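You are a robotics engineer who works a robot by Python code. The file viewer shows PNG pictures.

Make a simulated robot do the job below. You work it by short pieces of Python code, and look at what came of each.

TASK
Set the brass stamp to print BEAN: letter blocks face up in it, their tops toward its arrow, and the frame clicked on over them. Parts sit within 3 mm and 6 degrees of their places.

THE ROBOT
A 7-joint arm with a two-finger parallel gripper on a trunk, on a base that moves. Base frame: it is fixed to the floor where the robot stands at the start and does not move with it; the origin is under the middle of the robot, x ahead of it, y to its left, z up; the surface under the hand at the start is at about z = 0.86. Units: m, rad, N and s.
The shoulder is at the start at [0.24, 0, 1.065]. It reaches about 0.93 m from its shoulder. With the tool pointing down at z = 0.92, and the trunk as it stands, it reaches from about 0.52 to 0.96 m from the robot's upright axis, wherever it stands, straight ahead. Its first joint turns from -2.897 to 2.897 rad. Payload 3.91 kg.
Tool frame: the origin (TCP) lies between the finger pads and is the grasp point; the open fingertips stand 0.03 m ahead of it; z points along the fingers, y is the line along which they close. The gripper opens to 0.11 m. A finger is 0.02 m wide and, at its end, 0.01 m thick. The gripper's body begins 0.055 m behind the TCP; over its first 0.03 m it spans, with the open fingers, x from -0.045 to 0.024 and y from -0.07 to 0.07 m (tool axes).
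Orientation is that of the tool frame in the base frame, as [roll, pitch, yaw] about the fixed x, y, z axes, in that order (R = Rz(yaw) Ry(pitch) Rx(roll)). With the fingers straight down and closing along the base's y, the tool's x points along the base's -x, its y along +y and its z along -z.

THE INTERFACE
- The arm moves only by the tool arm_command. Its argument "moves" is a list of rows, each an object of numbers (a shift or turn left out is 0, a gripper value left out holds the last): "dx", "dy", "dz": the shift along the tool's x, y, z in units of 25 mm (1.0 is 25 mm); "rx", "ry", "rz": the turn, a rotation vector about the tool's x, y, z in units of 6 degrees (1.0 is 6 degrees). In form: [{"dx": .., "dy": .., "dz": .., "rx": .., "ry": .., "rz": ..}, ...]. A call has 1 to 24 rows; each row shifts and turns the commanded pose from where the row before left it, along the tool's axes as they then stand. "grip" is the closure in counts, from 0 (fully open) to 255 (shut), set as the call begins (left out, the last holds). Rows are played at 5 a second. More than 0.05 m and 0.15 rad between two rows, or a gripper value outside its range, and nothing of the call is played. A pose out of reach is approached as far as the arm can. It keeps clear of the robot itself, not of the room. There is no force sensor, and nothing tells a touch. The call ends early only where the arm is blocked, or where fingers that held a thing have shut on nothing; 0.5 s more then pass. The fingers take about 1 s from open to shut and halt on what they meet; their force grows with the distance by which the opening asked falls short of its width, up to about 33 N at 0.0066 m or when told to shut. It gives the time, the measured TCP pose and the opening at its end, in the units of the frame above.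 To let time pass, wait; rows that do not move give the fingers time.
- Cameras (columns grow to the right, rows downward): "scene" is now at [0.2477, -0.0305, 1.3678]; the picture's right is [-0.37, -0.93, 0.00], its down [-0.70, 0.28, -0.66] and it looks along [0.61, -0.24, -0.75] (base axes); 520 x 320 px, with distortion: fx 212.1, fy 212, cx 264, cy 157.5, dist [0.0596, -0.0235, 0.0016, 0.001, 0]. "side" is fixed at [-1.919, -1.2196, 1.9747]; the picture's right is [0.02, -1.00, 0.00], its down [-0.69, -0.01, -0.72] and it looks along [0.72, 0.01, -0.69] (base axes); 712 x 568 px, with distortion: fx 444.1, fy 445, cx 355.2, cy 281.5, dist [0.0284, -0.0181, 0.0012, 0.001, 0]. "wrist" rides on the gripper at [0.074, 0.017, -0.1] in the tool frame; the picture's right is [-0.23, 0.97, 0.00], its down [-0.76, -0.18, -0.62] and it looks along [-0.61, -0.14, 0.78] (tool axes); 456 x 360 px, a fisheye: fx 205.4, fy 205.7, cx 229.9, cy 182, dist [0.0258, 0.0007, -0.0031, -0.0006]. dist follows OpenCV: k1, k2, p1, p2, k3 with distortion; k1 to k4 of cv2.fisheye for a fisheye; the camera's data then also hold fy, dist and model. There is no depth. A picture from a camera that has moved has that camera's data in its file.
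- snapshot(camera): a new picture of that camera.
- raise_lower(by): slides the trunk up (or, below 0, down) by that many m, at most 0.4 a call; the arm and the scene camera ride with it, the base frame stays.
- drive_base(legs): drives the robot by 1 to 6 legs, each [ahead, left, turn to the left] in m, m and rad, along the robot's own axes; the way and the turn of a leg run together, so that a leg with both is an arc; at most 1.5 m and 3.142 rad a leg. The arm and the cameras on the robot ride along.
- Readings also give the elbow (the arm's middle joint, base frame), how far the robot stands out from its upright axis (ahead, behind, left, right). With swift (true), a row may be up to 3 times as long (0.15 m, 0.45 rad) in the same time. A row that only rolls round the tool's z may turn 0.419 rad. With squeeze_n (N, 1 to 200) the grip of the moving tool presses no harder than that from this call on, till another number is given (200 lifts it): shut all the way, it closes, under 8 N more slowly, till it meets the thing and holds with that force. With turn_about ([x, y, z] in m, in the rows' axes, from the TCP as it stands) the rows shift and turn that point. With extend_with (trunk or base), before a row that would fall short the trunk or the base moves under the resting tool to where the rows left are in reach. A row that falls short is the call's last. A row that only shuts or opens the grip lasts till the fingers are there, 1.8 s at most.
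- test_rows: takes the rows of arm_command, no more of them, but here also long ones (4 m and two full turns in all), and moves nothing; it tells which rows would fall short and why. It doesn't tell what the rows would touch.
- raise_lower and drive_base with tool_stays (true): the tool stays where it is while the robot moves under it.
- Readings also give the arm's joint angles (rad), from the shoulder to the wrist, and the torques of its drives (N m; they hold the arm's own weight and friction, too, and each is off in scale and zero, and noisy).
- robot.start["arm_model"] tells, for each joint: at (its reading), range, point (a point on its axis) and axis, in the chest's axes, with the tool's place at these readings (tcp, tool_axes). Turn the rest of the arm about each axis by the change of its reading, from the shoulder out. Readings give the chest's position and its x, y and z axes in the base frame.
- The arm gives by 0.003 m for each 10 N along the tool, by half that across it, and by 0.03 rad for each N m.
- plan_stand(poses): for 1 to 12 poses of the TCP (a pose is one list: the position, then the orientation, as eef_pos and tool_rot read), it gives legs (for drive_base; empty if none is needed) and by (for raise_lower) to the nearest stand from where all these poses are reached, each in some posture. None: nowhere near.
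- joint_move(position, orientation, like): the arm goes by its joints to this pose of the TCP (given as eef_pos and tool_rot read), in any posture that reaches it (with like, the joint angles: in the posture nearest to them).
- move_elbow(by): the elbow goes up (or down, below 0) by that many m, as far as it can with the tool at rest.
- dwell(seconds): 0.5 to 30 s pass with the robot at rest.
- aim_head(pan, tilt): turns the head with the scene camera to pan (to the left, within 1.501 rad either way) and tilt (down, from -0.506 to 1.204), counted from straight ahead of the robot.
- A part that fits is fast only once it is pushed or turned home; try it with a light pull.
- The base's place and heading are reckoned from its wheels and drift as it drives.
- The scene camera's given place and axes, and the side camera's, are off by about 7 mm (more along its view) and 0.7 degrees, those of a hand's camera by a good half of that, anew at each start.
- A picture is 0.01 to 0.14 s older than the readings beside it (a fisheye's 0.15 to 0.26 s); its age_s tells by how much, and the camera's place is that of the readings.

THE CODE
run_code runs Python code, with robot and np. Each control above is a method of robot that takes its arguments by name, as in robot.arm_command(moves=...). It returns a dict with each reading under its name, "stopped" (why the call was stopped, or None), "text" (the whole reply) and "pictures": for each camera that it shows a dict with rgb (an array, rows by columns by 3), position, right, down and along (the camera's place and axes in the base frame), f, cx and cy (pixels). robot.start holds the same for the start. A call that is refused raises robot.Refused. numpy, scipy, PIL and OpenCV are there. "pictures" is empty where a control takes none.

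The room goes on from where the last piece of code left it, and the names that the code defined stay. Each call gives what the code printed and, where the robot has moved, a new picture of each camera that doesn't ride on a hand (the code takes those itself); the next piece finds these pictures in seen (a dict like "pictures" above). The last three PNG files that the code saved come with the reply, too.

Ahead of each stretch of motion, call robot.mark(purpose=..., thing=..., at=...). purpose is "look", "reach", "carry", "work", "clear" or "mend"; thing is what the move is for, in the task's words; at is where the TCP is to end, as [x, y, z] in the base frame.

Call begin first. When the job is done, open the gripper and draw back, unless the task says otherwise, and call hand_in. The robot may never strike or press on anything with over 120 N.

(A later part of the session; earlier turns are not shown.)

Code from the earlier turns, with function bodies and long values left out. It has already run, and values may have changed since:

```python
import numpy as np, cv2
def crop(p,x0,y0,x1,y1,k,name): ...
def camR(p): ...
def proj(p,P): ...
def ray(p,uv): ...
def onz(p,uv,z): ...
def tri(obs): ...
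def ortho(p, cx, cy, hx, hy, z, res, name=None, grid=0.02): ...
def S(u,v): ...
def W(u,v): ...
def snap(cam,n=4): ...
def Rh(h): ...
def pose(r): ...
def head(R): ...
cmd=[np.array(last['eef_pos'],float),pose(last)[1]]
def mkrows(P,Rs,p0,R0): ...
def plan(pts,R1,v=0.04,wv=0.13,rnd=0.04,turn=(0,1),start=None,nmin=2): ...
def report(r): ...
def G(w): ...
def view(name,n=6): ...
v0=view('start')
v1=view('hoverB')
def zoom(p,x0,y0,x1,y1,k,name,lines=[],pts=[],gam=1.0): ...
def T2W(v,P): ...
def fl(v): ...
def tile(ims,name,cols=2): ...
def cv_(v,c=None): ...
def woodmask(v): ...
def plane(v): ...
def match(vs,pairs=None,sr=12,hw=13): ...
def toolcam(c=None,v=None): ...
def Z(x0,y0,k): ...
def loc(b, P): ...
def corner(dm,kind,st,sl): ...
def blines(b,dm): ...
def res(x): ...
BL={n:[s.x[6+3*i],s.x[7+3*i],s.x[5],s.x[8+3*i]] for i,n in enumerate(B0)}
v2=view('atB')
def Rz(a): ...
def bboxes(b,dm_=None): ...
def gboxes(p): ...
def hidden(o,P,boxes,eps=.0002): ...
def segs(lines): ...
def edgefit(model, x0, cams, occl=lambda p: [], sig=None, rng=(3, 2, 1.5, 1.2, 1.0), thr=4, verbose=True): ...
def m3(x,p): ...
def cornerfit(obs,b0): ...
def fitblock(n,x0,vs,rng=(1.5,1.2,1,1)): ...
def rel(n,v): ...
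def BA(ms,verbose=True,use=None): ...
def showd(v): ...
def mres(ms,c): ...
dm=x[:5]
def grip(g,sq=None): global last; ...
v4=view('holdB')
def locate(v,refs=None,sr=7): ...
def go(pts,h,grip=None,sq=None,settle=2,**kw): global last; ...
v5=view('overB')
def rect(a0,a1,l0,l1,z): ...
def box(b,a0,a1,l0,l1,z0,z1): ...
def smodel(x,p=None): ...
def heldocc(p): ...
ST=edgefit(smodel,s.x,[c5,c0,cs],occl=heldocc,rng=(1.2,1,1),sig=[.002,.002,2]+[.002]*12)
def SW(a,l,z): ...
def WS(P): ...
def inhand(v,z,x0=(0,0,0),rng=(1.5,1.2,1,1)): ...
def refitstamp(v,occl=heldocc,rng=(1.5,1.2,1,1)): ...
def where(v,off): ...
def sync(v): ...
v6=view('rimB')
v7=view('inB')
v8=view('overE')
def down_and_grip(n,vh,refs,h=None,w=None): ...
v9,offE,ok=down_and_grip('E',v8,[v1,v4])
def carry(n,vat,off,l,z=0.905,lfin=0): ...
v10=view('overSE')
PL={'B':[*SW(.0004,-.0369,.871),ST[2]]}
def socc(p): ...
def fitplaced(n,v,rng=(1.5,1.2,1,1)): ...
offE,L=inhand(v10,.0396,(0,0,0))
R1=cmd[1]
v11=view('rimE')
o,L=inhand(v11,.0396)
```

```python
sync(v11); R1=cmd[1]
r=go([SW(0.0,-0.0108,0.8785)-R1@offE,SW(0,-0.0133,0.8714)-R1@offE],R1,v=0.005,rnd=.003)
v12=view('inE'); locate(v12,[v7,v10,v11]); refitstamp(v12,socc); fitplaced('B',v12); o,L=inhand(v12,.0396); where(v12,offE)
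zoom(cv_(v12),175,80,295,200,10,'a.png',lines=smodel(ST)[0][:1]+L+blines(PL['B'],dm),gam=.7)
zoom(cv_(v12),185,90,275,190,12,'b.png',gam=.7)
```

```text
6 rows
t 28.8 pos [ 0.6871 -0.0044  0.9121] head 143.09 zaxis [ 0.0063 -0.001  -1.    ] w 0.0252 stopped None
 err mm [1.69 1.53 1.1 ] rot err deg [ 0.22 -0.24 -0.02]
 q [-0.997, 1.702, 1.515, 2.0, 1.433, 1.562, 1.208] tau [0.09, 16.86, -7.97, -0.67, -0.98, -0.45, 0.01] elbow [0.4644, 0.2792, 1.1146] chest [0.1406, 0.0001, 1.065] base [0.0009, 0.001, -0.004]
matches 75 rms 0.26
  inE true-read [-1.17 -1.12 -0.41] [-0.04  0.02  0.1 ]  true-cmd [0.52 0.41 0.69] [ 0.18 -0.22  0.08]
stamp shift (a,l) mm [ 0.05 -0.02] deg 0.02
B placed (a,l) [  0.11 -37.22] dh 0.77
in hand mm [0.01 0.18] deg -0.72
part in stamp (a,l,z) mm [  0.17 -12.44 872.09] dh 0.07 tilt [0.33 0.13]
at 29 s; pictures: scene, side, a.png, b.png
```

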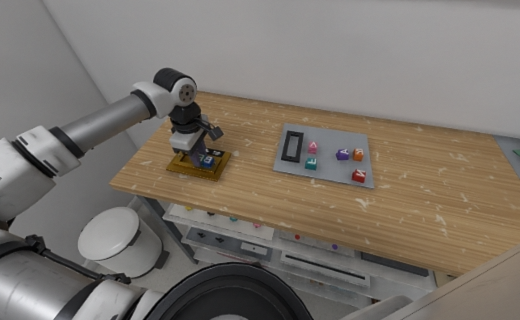

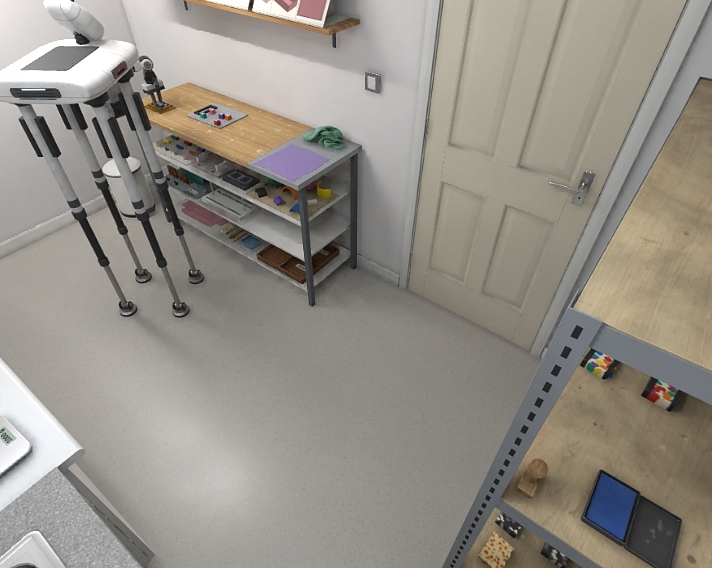

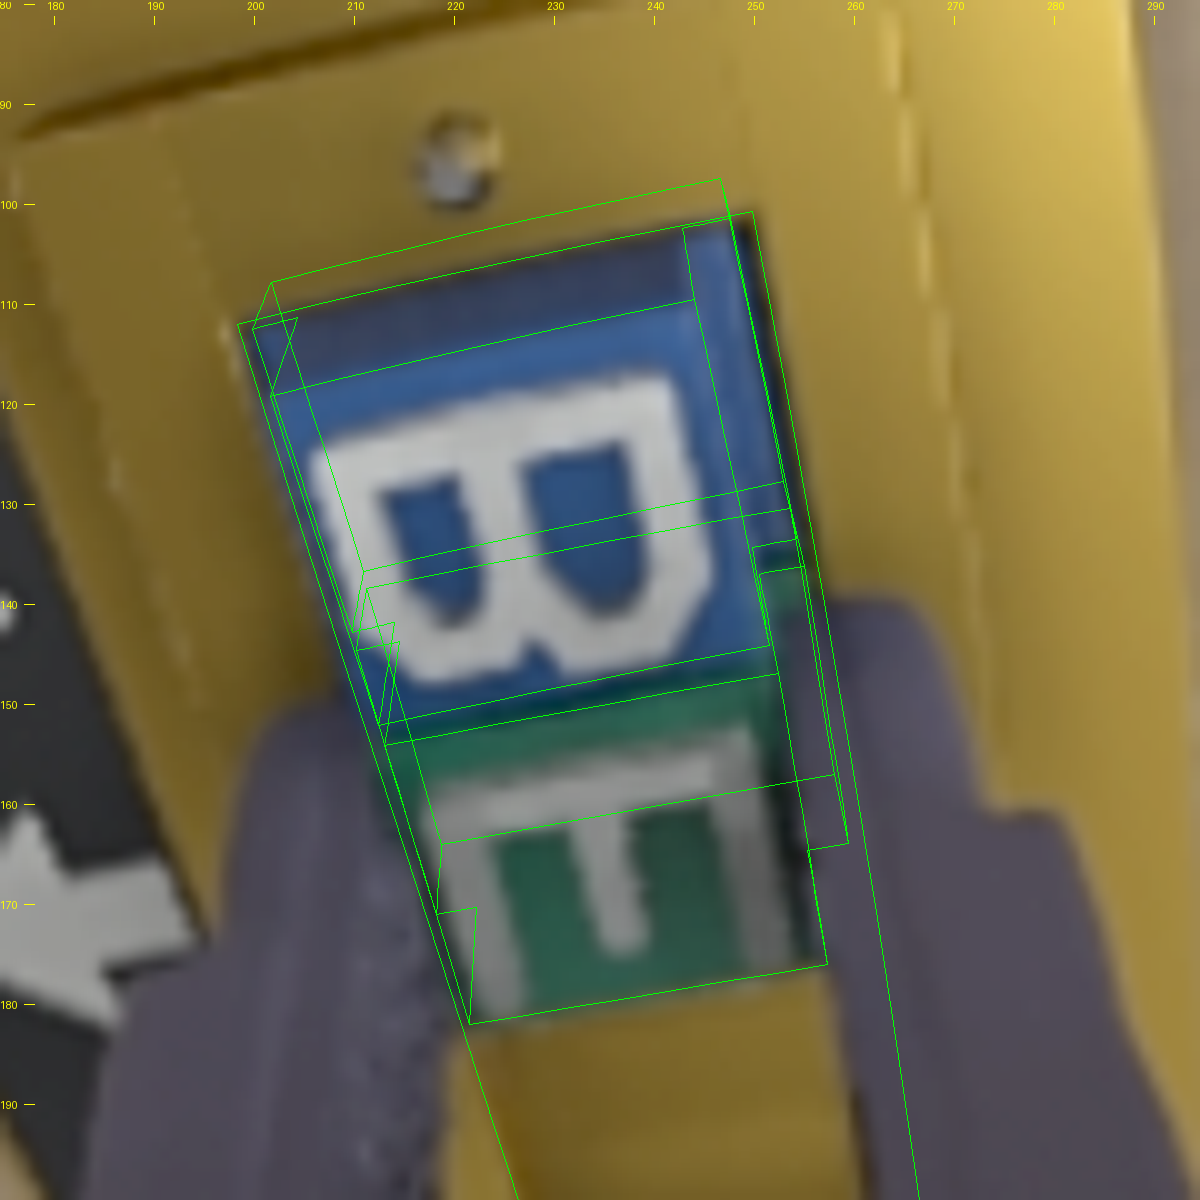

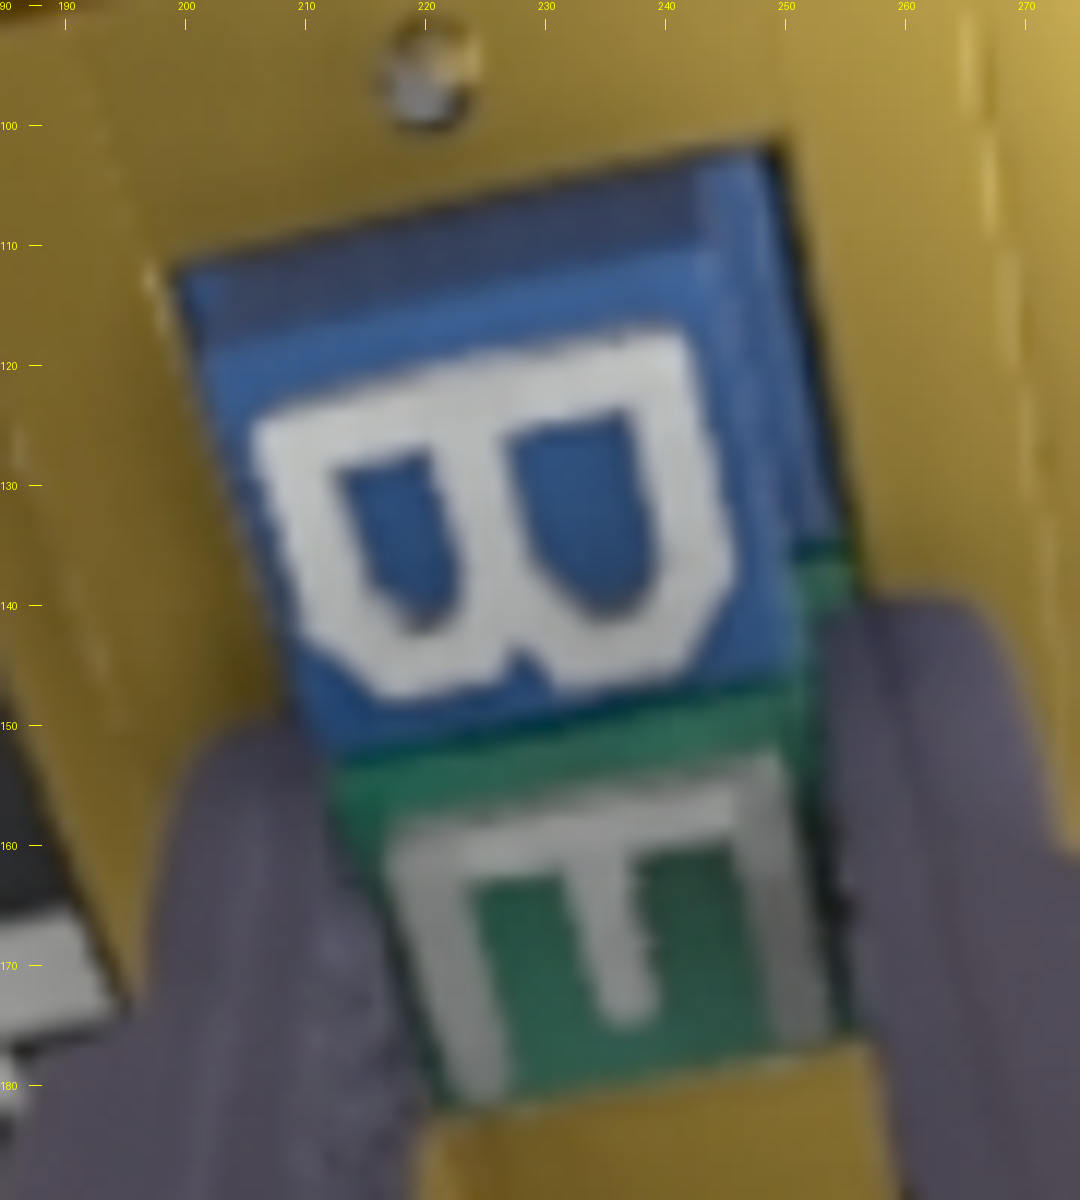

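```python
PL['E']=[*SW(.0002,-.0127,.8715),ST[2]]; PL['B'][2]=.8715
def release_and_reach(prev,n,w,h=None):
    robot.mark(purpose='clear',thing='letter block '+prev,at=[float(x) for x in cmd[0]])
    grip(G(w))
    b=BL[n]; robot.mark(purpose='reach',thing='letter block '+n,at=[float(b[0]),float(b[1]),0.9095])
    p0=cmd[0].copy(); t=np.array([b[0],b[1],0.939])
    return go([[p0[0],p0[1],0.975],[t[0],t[1],0.975],t],b[3]+180,rnd=.035,turn=(.1,.92),wv=.145)
rows,_,_=plan([[cmd[0][0],cmd[0][1],.975],[.559,-.408,.975],[.559,-.408,.939]],Rh(251.1),rnd=.035,turn=(.1,.92),wv=.145); tx=robot.test_rows(moves=rows)['text']; print(len(rows),tx)
assert 'every row' in tx and len(rows)<=22
release_and_reach('E','A',0.0345)
v13=view('overA'); locate(v13,[v0,v1,v2,v4,v8])
fitblock('A',np.array(BL['A'])[[0,1,3]],[v13]); rel('A',v13); fitblock('R',np.array(BL['R'])[[0,1,3]],[v13]); rel('R',v13)
crop(v13,0,0,456,360,3,'a.png')
zoom(cv_(v13),175,80,325,205,9,'b.png',lines=blines(BL['A'],dm)+blines(BL['R'],dm),gam=.7)
```

```text
20 every row is in reach
t 29.6 pos [ 0.6863 -0.0061  0.9134] head 143.20 zaxis [-0.0013 -0.0028 -1.    ] w 0.0342 stopped None
 err mm [ 0.89 -0.17  2.4 ] rot err deg [0.11 0.2  0.1 ]
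 q [-0.993, 1.702, 1.517, 1.997, 1.428, 1.564, 1.206] tau [-0.73, 16.74, -7.85, -1.76, -0.1, -0.03, 0.07] elbow [0.4647, 0.2807, 1.1141] chest [0.1405, -0.0002, 1.065] base [0.0009, 0.0009, -0.004]
22 rows
t 34.1 pos [ 0.5595 -0.4089  0.9389] head 251.26 zaxis [-0.0052  0.0066 -1.    ] w 0.0342 stopped None
 err mm [ 0.5  -1.22 -0.1 ] rot err deg [0.38 0.29 0.12]
 q [0.042, 1.866, 1.627, 1.709, 1.279, 1.484, -1.401] tau [-0.81, 20.1, -7.63, -2.11, -0.02, -0.18, -0.03] elbow [0.5814, -0.0506, 1.1654] chest [0.1405, -0.0001, 1.065] base [0.0009, 0.001, -0.004]
matches 41 rms 0.52
  overA true-read [-0.37  0.2  -1.  ] [0.11 0.11 0.05]  true-cmd [ 0.13 -1.02 -1.1 ] [0.49 0.41 0.17]
fit [ 0.55844 -0.40735 71.12906] 
  sd [0.00005 0.00005 0.30988] n 140 med 0.3
A in tool mm [-0.44 -0.66 68.56] dh -0.18
fit [  0.5436   -0.44991 -33.59993] 
  sd [0.00007 0.00006 0.36236] n 112 med 0.21
R in tool mm [-0.86 44.42 68.3 ] dh -104.91
at 34 s; pictures: scene, side, a.png, b.png
```

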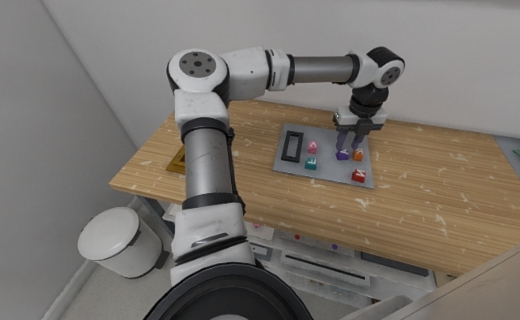

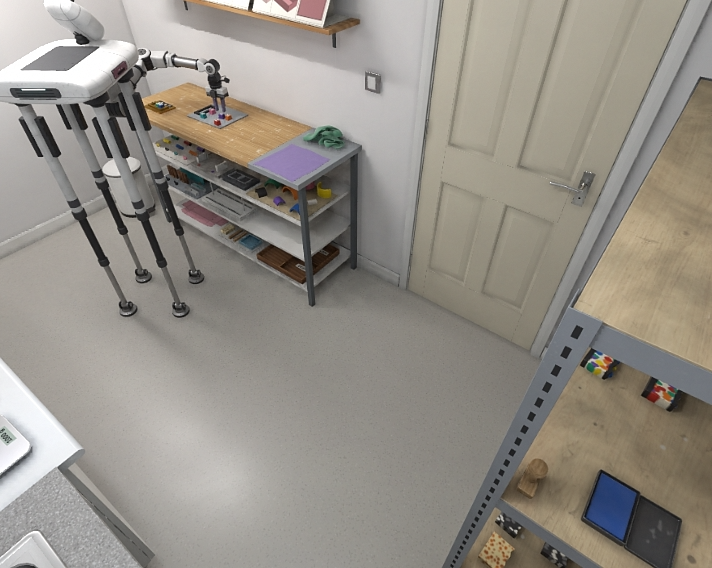

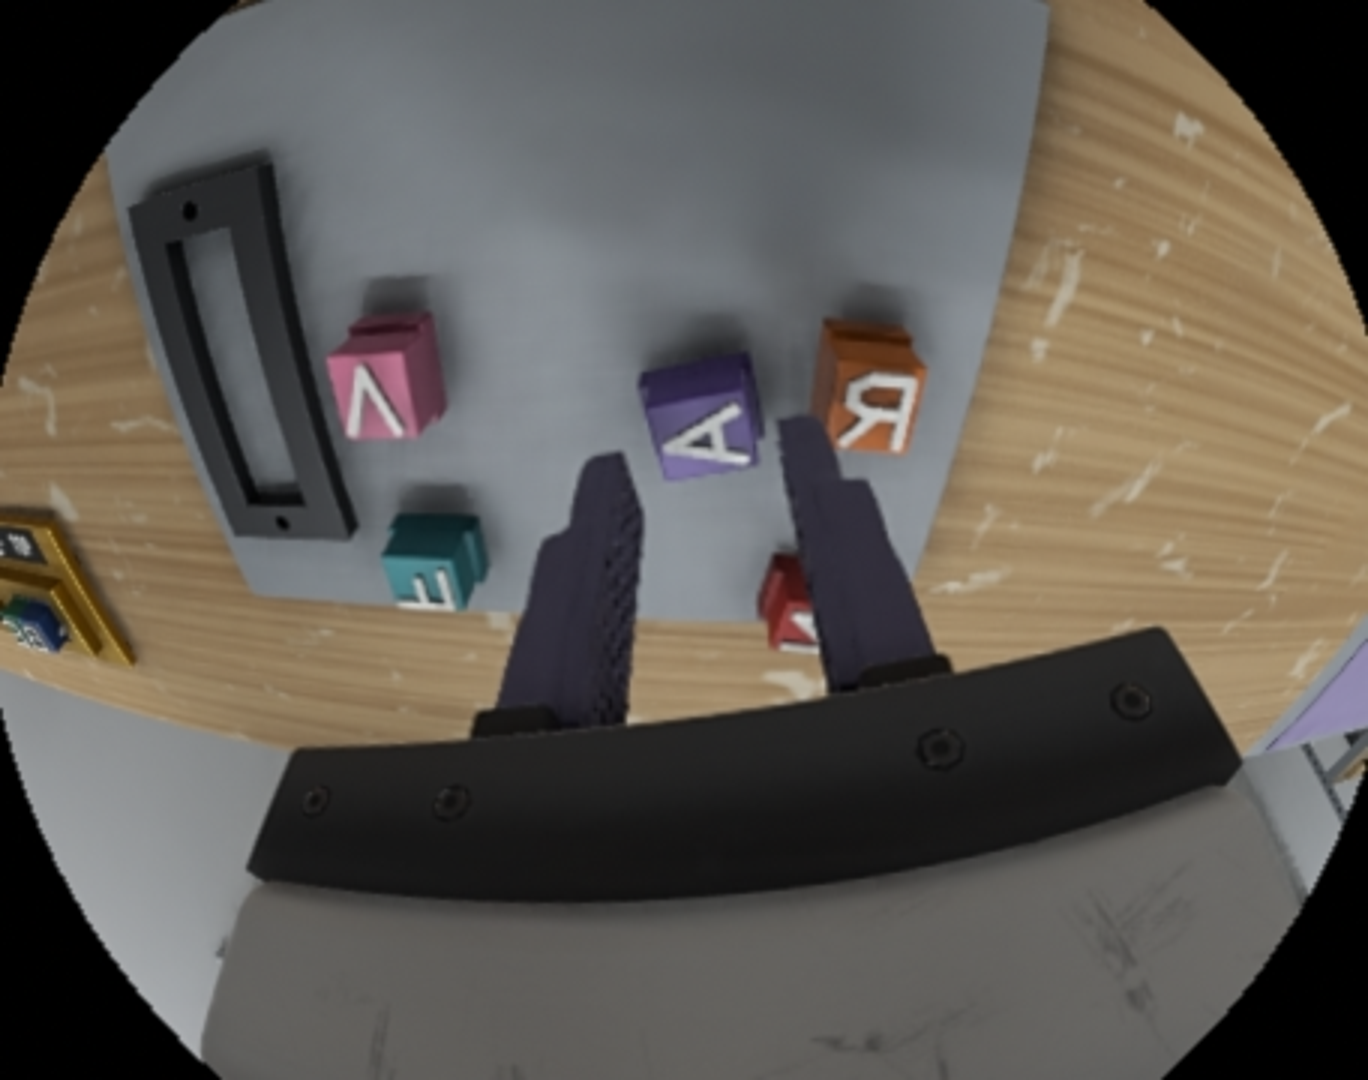

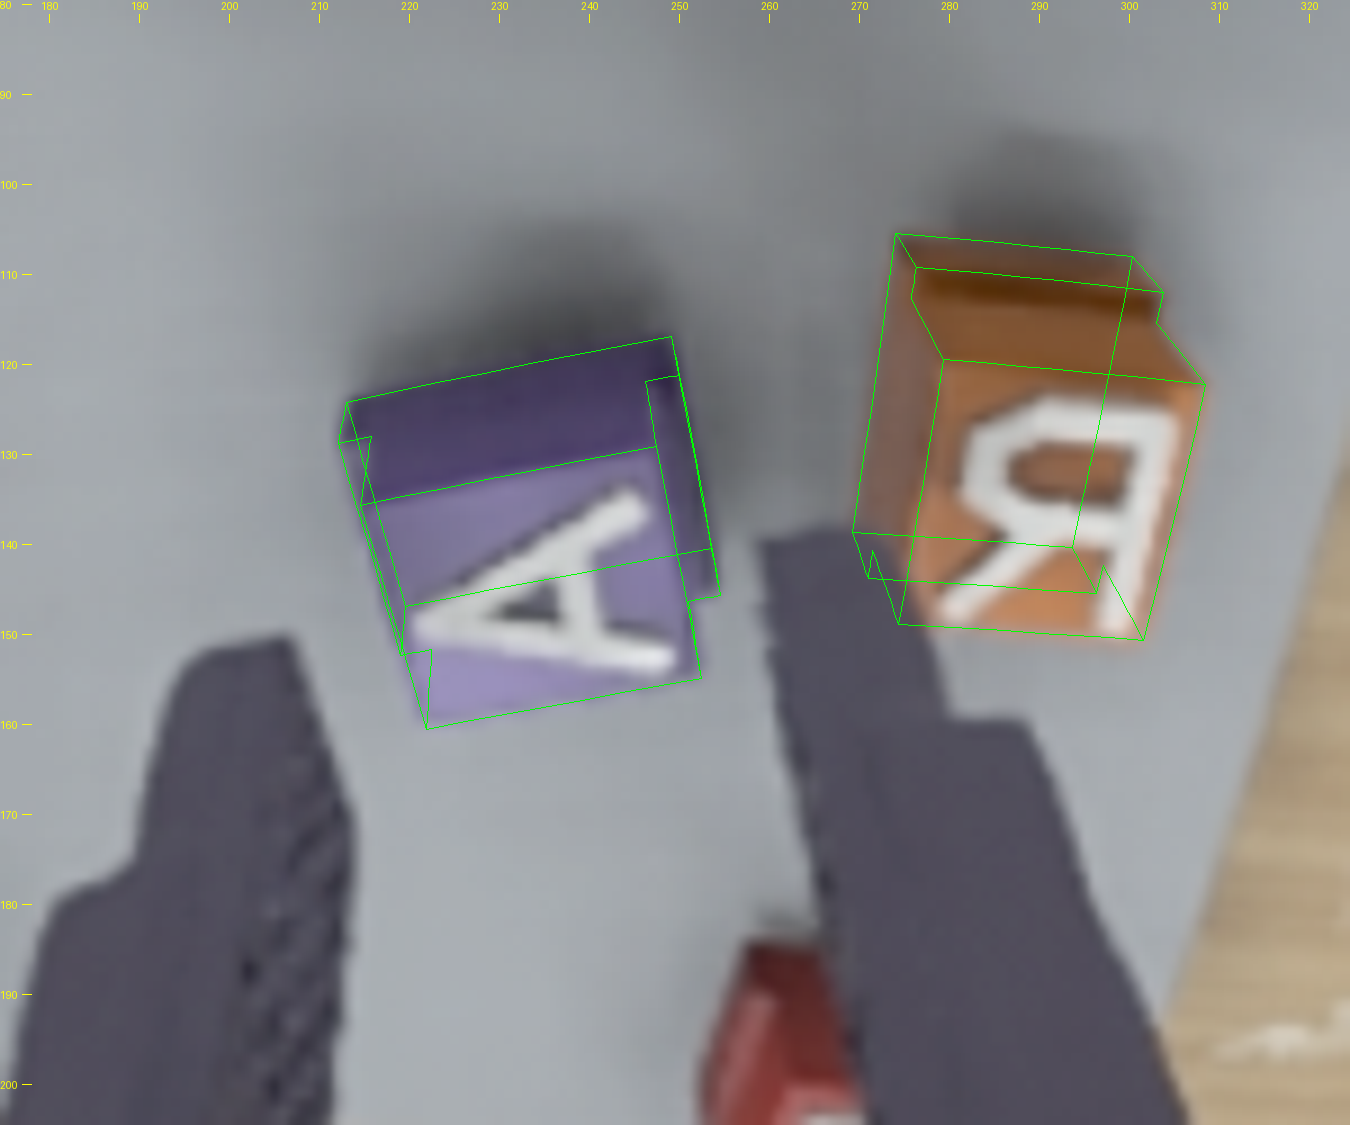

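```python
v14,o,ok=down_and_grip('A',v13,[v1,v8]); print(ok)
v15=view('holdA'); locate(v15,[v1,v8,v13,v14]); fitblock('A',np.array(BL['A'])[[0,1,3]],[v15]); rel('A',v15)
zoom(cv_(v15),175,100,325,215,9,'b.png',lines=blines(BL['A'],dm)+blines(BL['R'],dm),gam=.7)
```

```text
5 rows
t 35.5 pos [ 0.5575 -0.4069  0.9111] head 250.75 zaxis [ 0.0051 -0.0066 -1.    ] w 0.0342 stopped None
 err mm [-0.94  0.45  1.75] rot err deg [-0.38 -0.29 -0.38]
 q [0.033, 1.834, 1.663, 1.745, 1.333, 1.431, -1.414] tau [-0.96, 20.06, -8.01, -1.98, -0.05, -0.08, 0.02] elbow [0.5879, -0.047, 1.1559] chest [0.1405, -0.0001, 1.065] base [0.0009, 0.001, -0.004]
matches 33 rms 0.23
  atA true-read [ 1.74  0.17 -0.79] [ 0.02 -0.01  0.03]  true-cmd [0.8  0.61 0.95] [-0.36 -0.3  -0.35]
fit [ 0.55856 -0.40701 70.66176] 
  sd [0.00005 0.00004 0.26425] n 148 med 0.24
A in tool mm [-0.84  0.31 40.95] dh -0.11
side colour [128 122  65]
t 36.5 pos [ 0.5576 -0.4069  0.9112] head 250.75 zaxis [ 0.0083 -0.0067 -0.9999] w 0.0252 stopped None
 err mm [-0.84  0.45  1.85] rot err deg [-0.38 -0.47 -0.38]
 q [0.033, 1.836, 1.665, 1.745, 1.332, 1.431, -1.415] tau [-1.12, 19.26, -7.93, -2.19, 0.07, -0.14, 0.03] elbow [0.5879, -0.047, 1.1559] chest [0.1405, -0.0001, 1.065] base [0.0009, 0.001, -0.004]
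True
matches 56 rms 0.20
  holdA true-read [ 1.71  0.63 -0.94] [0.01 0.14 0.13]  true-cmd [0.88 1.08 0.9 ] [-0.37 -0.33 -0.25]
fit [ 0.55886 -0.40602 70.33242] 
  sd [0.00006 0.00013 0.40277] n 83 med 0.24
A in tool mm [-0.82 -0.26 40.9 ] dh -0.54
at 37 s; pictures: scene, side, a.png, b.png
```

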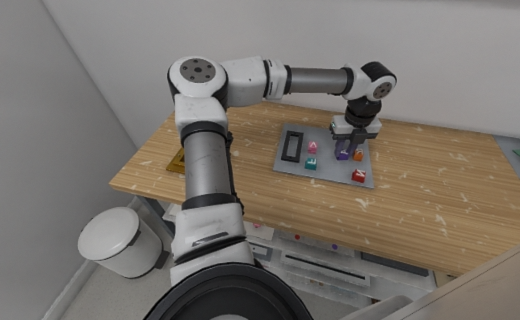

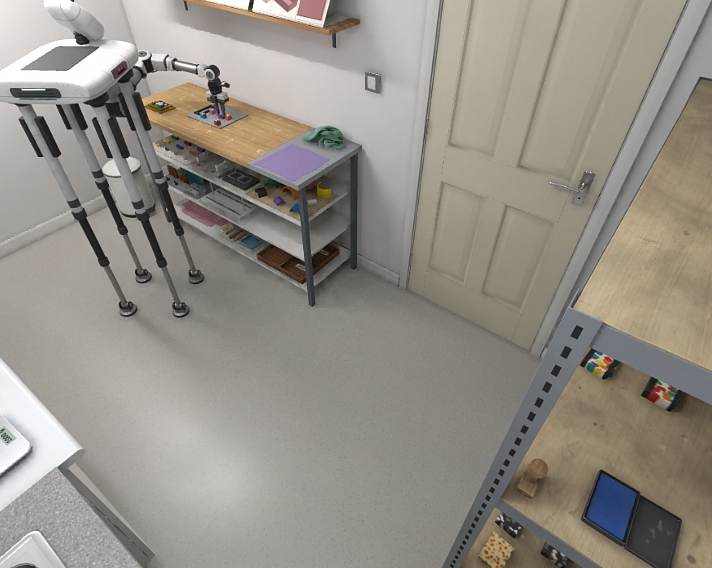

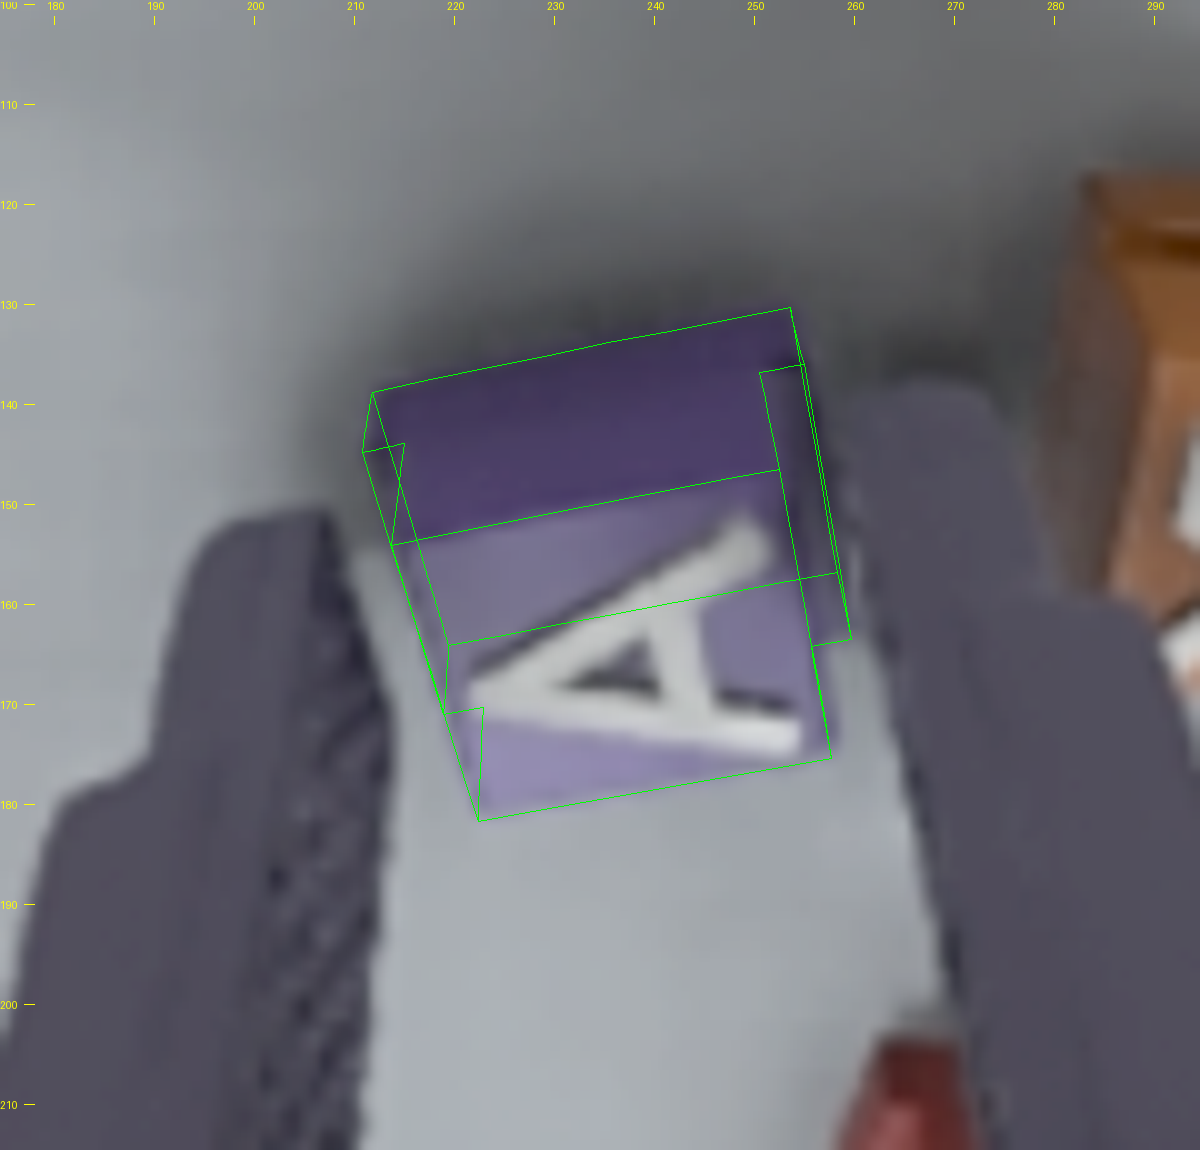

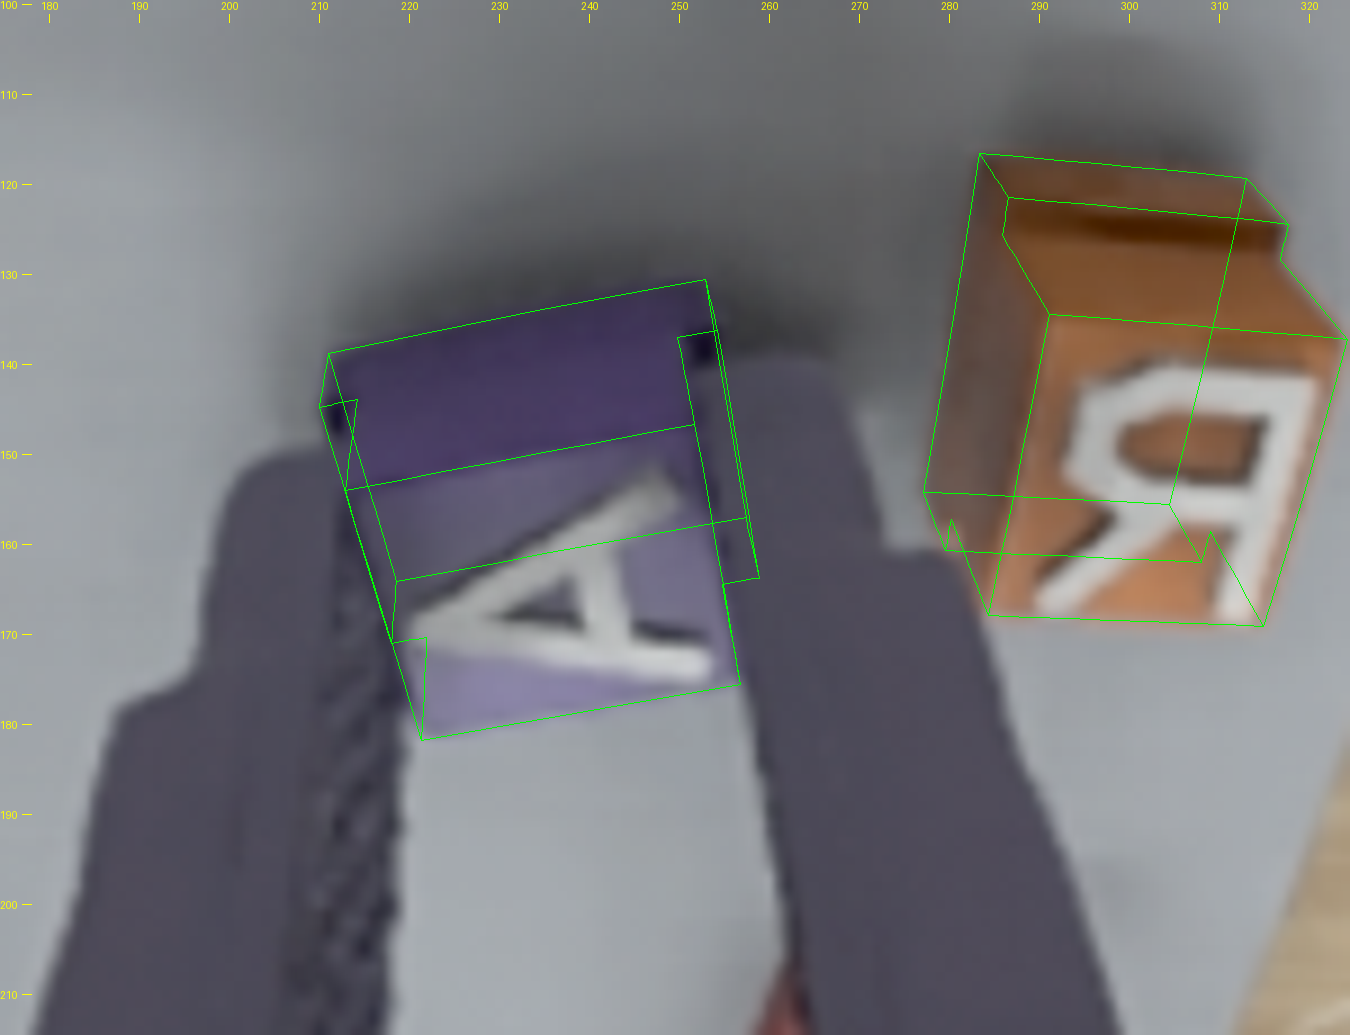

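```python
def carry(n,vat,off,l,z=0.906,lfin=0):
    sync(vat); R1=Rh(ST[2]+180); off=off*[1,0,1]; p0=cmd[0].copy(); t=SW(0,l,z)-R1@off
    robot.mark(purpose='carry',thing='letter block '+n,at=[float(x) for x in SW(0,lfin,.8715)-R1@off])
    go([[p0[0],p0[1],0.98],[t[0],t[1],0.985],t],R1,rnd=.035,turn=(.1,.92),wv=.145); BL.pop(n)
offA=np.array([-.0008,0,.0409])
carry('A',v15,offA,0.0145,lfin=.0115)
v16=view('overSA'); locate(v16,[v5,v10,v11])
refitstamp(v16,socc); fitplaced('B',v16); fitplaced('E',v16); o,L=inhand(v16,offA[2],(offA[0],0,0)); where(v16,offA)
zoom(cv_(v16),175,50,295,200,8,'a.png',lines=smodel(ST)[0][:1]+L+blines(PL['B'],dm)+blines(PL['E'],dm),gam=.7)
zoom(cv_(v16),180,45,275,155,11,'b.png',gam=.7)
```

```text
22 rows
t 41.0 pos [0.6997 0.0142 0.9478] head 143.15 zaxis [-0.0009  0.0032 -1.    ] w 0.0252 stopped None
 err mm [-2.24 -1.51  0.9 ] rot err deg [0.18 0.05 0.04]
 q [-1.007, 1.7, 1.429, 1.927, 1.403, 1.662, 1.276] tau [-0.5, 17.32, -7.8, -1.8, 0.11, -0.14, 0.02] elbow [0.4585, 0.2818, 1.1156] chest [0.1398, -0.0008, 1.064] base [0.0009, 0.001, -0.004]
matches 75 rms 0.20
  overSA true-read [-0.32  1.08 -0.64] [ 0.13 -0.08  0.02]  true-cmd [-2.56 -0.43  0.26] [ 0.31 -0.03  0.06]
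stamp shift (a,l) mm [-0.1   0.39] deg 0.02
B placed (a,l) [  0.28 -37.91] dh -0.33
E placed (a,l) [ -0.18 -13.08] dh 0.32
in hand mm [-0.27 -0.11] deg -0.58
part in stamp (a,l,z) mm [ -1.8   12.42 906.27] dh 0.04 tilt [-0.16  0.27]
at 41 s; pictures: scene, side, a.png, b.png
```

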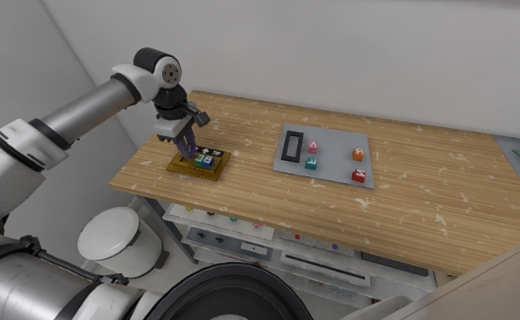

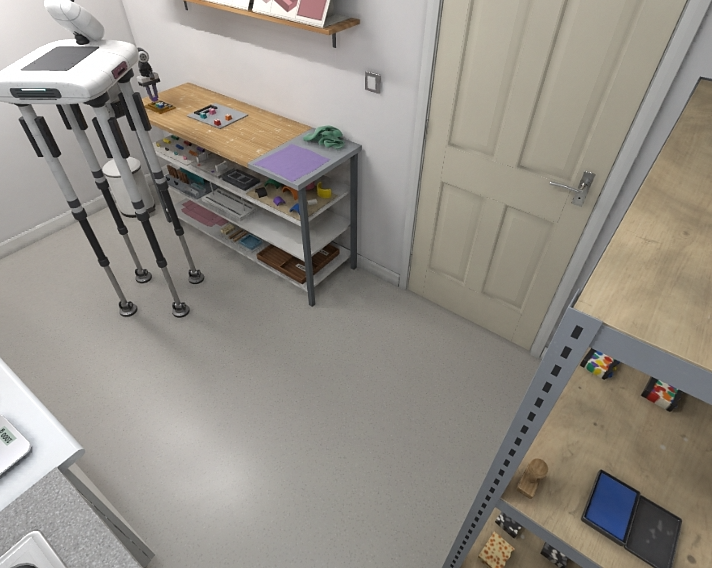

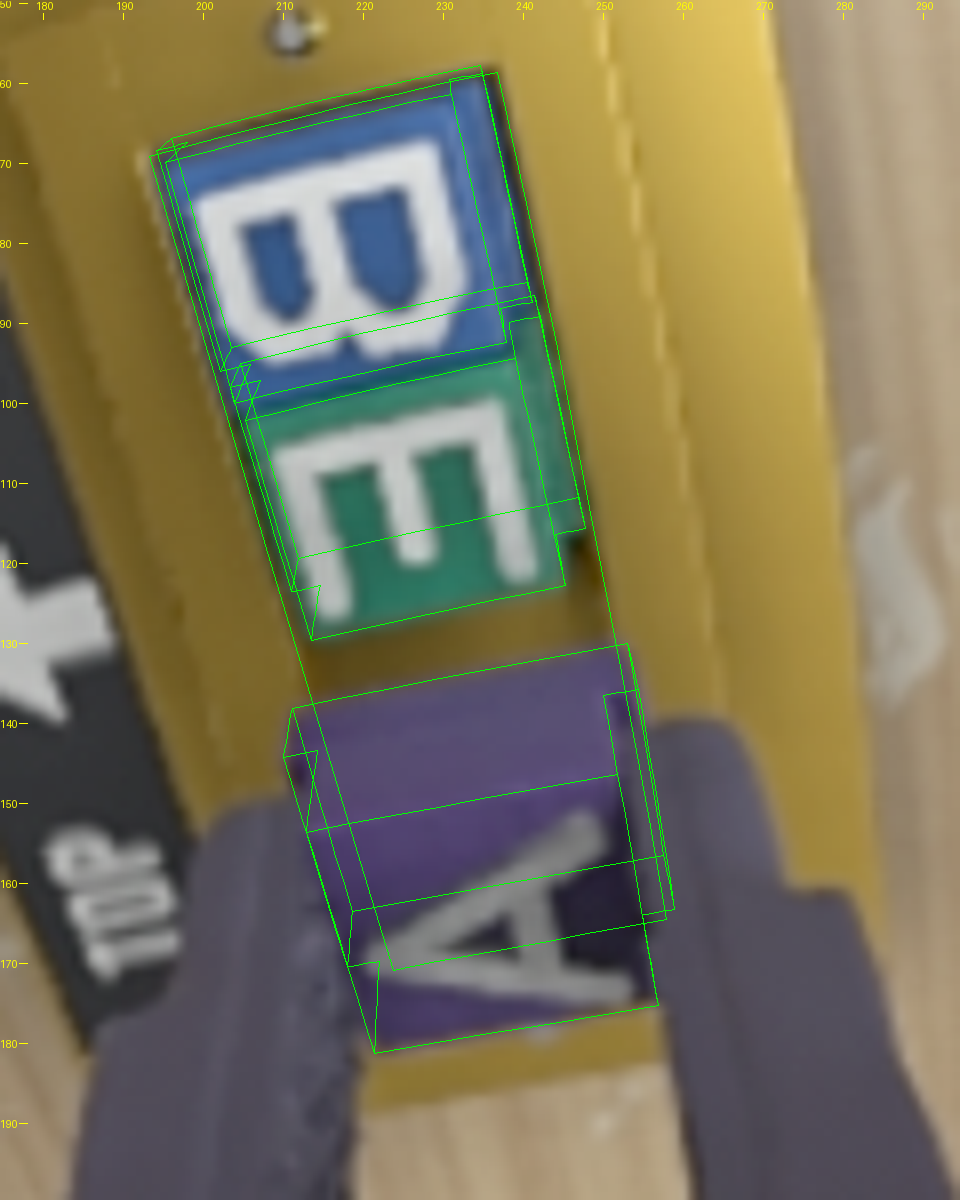

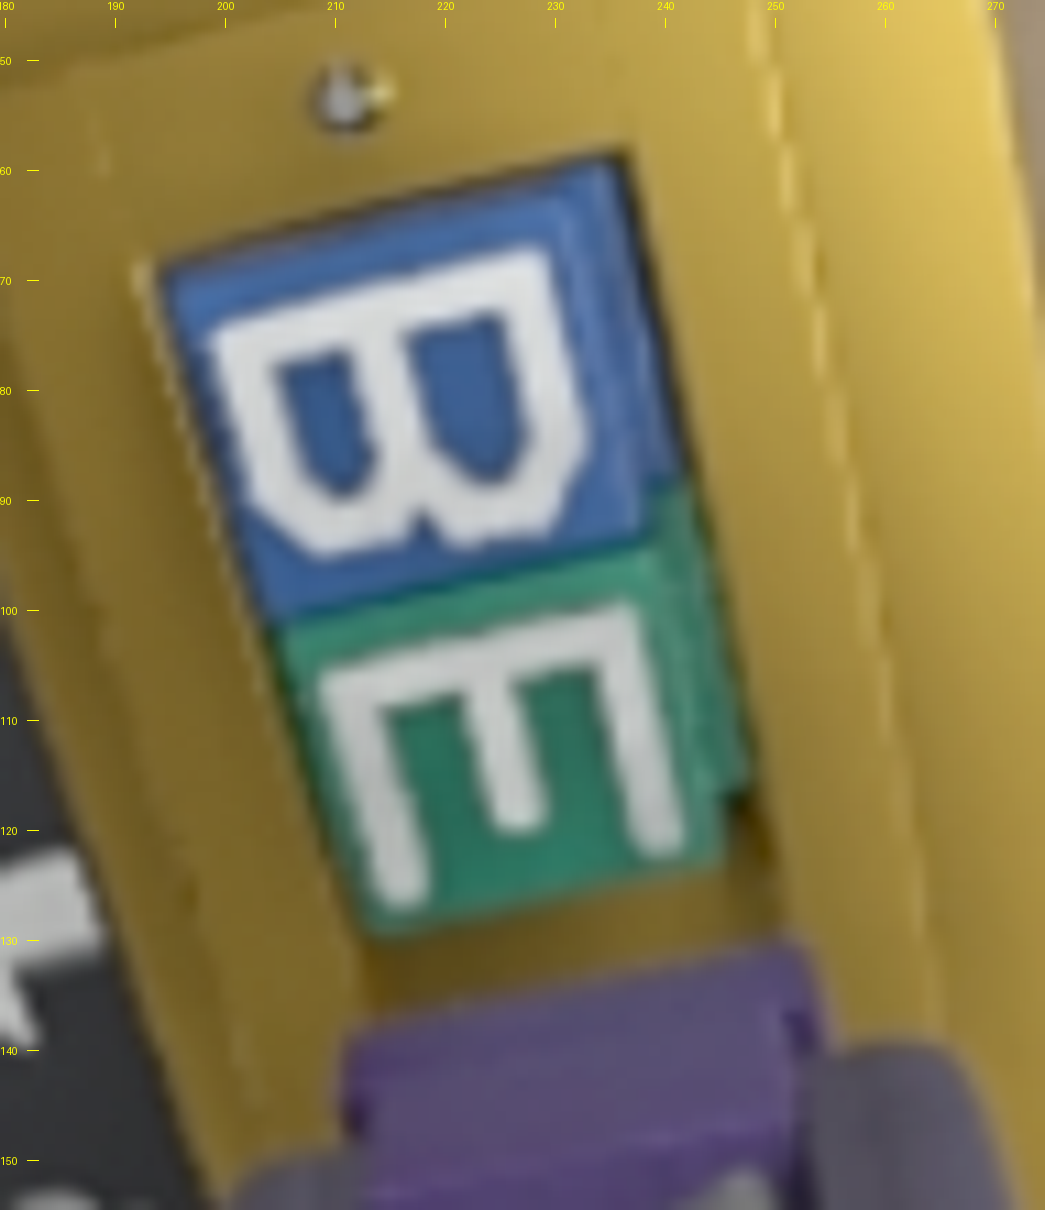

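```python
offA=np.array([-.0005,0,.0409])
sync(v16); R1=cmd[1]
r=go([SW(0,0.0143,0.899)-R1@offA,SW(0,0.0140,0.8848)-R1@offA],R1,v=0.006,rnd=.003)
v17=view('rimA'); locate(v17,[v10,v11,v16]); refitstamp(v17,socc); fitplaced('E',v17); o,L=inhand(v17,offA[2],(offA[0],0,0)); where(v17,offA)
zoom(cv_(v17),175,60,295,200,8,'a.png',lines=smodel(ST)[0][:1]+L+blines(PL['E'],dm),gam=.7)
zoom(cv_(v17),185,85,275,165,14,'b.png',gam=.7)
```

```text
10 rows
t 43.2 pos [0.7029 0.0151 0.9269] head 143.15 zaxis [-0.0025  0.0044 -1.    ] w 0.0252 stopped None
 err mm [ 0.96 -0.6   1.2 ] rot err deg [-0.06  0.18 -0.02]
 q [-1.002, 1.674, 1.468, 1.927, 1.44, 1.634, 1.279] tau [-1.01, 17.58, -8.13, -1.34, 0.11, -0.14, -0.03] elbow [0.462, 0.2831, 1.1046] chest [0.1398, -0.0008, 1.064] base [0.0009, 0.001, -0.004]
matches 75 rms 0.18
  rimA true-read [-0.07  0.37 -1.21] [ 0.06 -0.17  0.05]  true-cmd [ 0.88 -0.23 -0.01] [-0.01  0.01  0.03]
stamp shift (a,l) mm [ 0.01 -0.11] deg -0.01
E placed (a,l) [ -0.11 -13.04] dh 0.27
in hand mm [-1.23  0.26] deg 0.22
part in stamp (a,l,z) mm [  0.83  14.45 884.79] dh 0.08 tilt [-0.16  0.26]
at 43 s; pictures: scene, side, a.png, b.png
```

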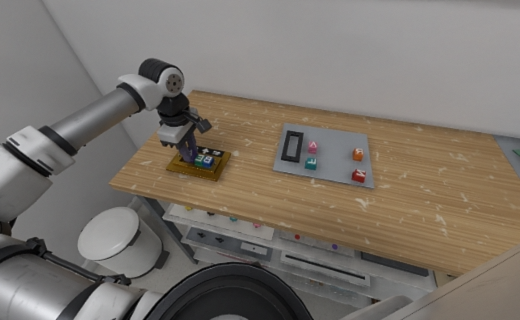

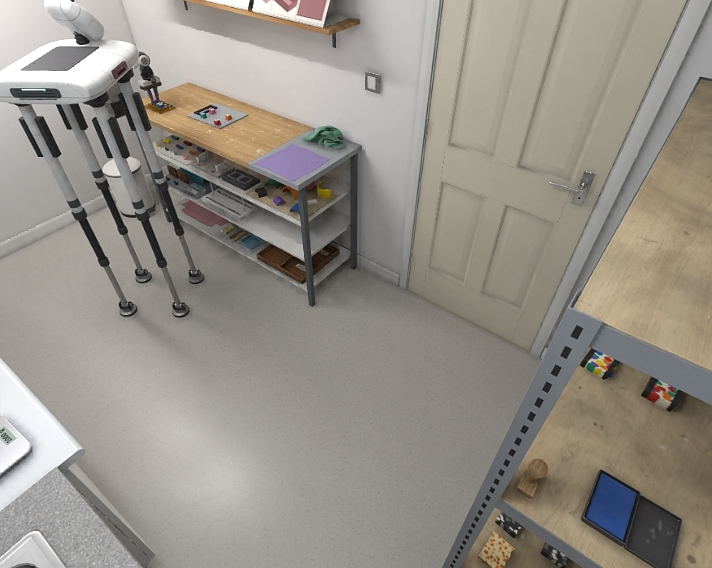

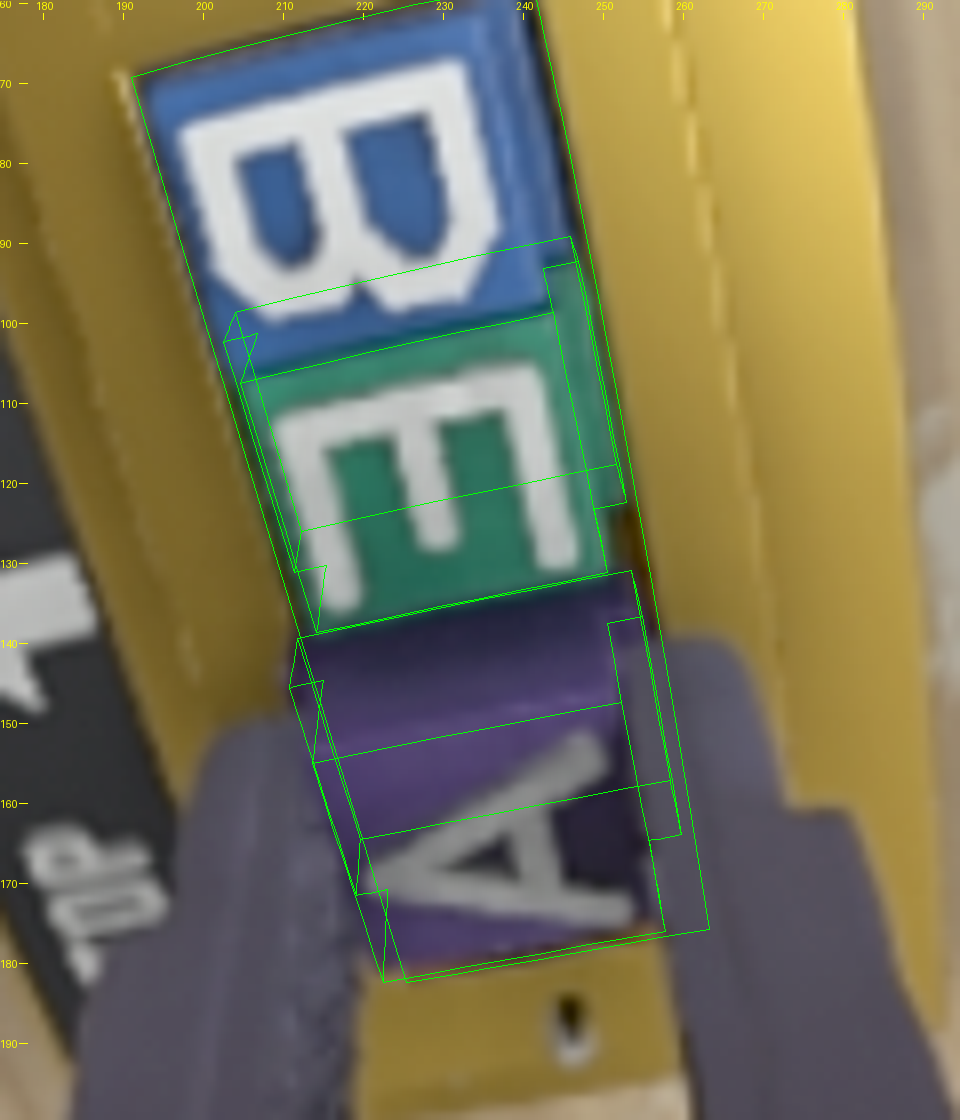

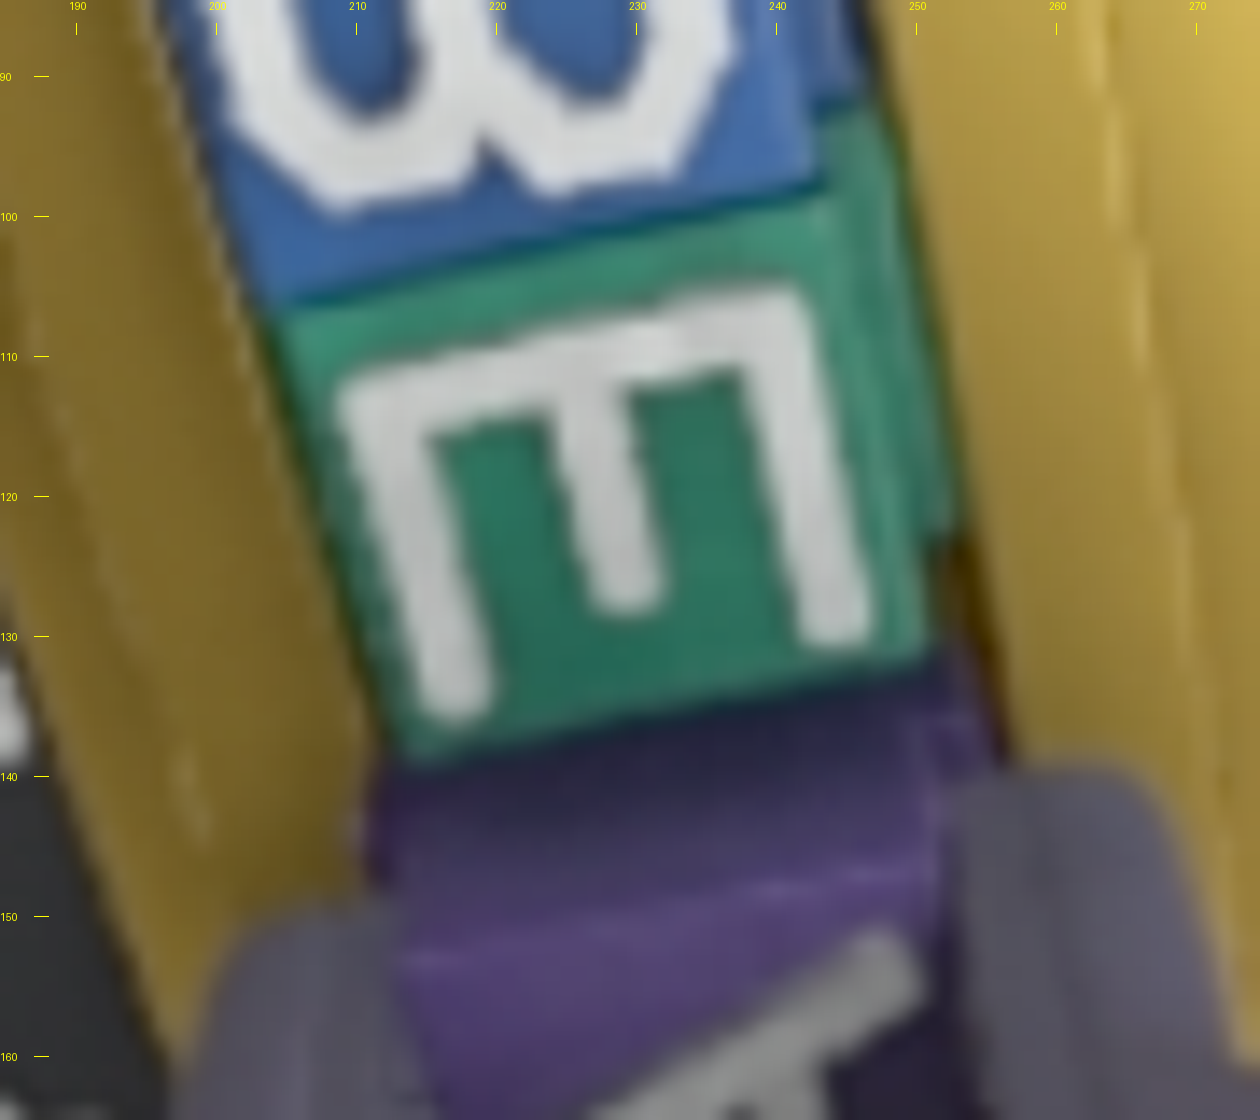

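```python
sync(v17); R1=cmd[1]
r=go([SW(0.0,0.0139,0.8825)-R1@offA,SW(-0.0001,0.0133,0.8785)-R1@offA,SW(-0.0001,0.0108,0.8716)-R1@offA],R1,v=0.004,rnd=.002)
v18=view('inA'); locate(v18,[v12,v16,v17]); refitstamp(v18,socc); fitplaced('E',v18); o,L=inhand(v18,offA[2],(offA[0],0,0)); where(v18,offA)
zoom(cv_(v18),175,55,295,200,8,'b.png',gam=.7)
```

```text
8 rows
t 44.9 pos [0.7012 0.0124 0.914 ] head 143.20 zaxis [-0.0025 -0.0044 -1.    ] w 0.0252 stopped None
 err mm [ 1.31 -0.71  1.5 ] rot err deg [-0.56  0.17  0.  ]
 q [-1.007, 1.656, 1.489, 1.943, 1.457, 1.616, 1.271] tau [-0.45, 18.3, -8.28, -1.29, -0.08, -0.12, 0.04] elbow [0.4597, 0.2822, 1.0999] chest [0.1398, -0.0008, 1.064] base [0.0009, 0.001, -0.004]
matches 75 rms 0.19
  inA true-read [-1.36  1.08 -1.39] [ 0.11 -0.02 -0.02]  true-cmd [-0.06  0.37  0.11] [-0.44  0.15 -0.01]
stamp shift (a,l) mm [0.06 0.01] deg -0.05
E placed (a,l) [ -0.25 -13.24] dh 0.45
in hand mm [0.57 0.22] deg 0.89
part in stamp (a,l,z) mm [ -0.34  10.74 871.71] dh 0.11 tilt [-0.02 -0.19]
at 45 s; pictures: scene, side, b.png
```

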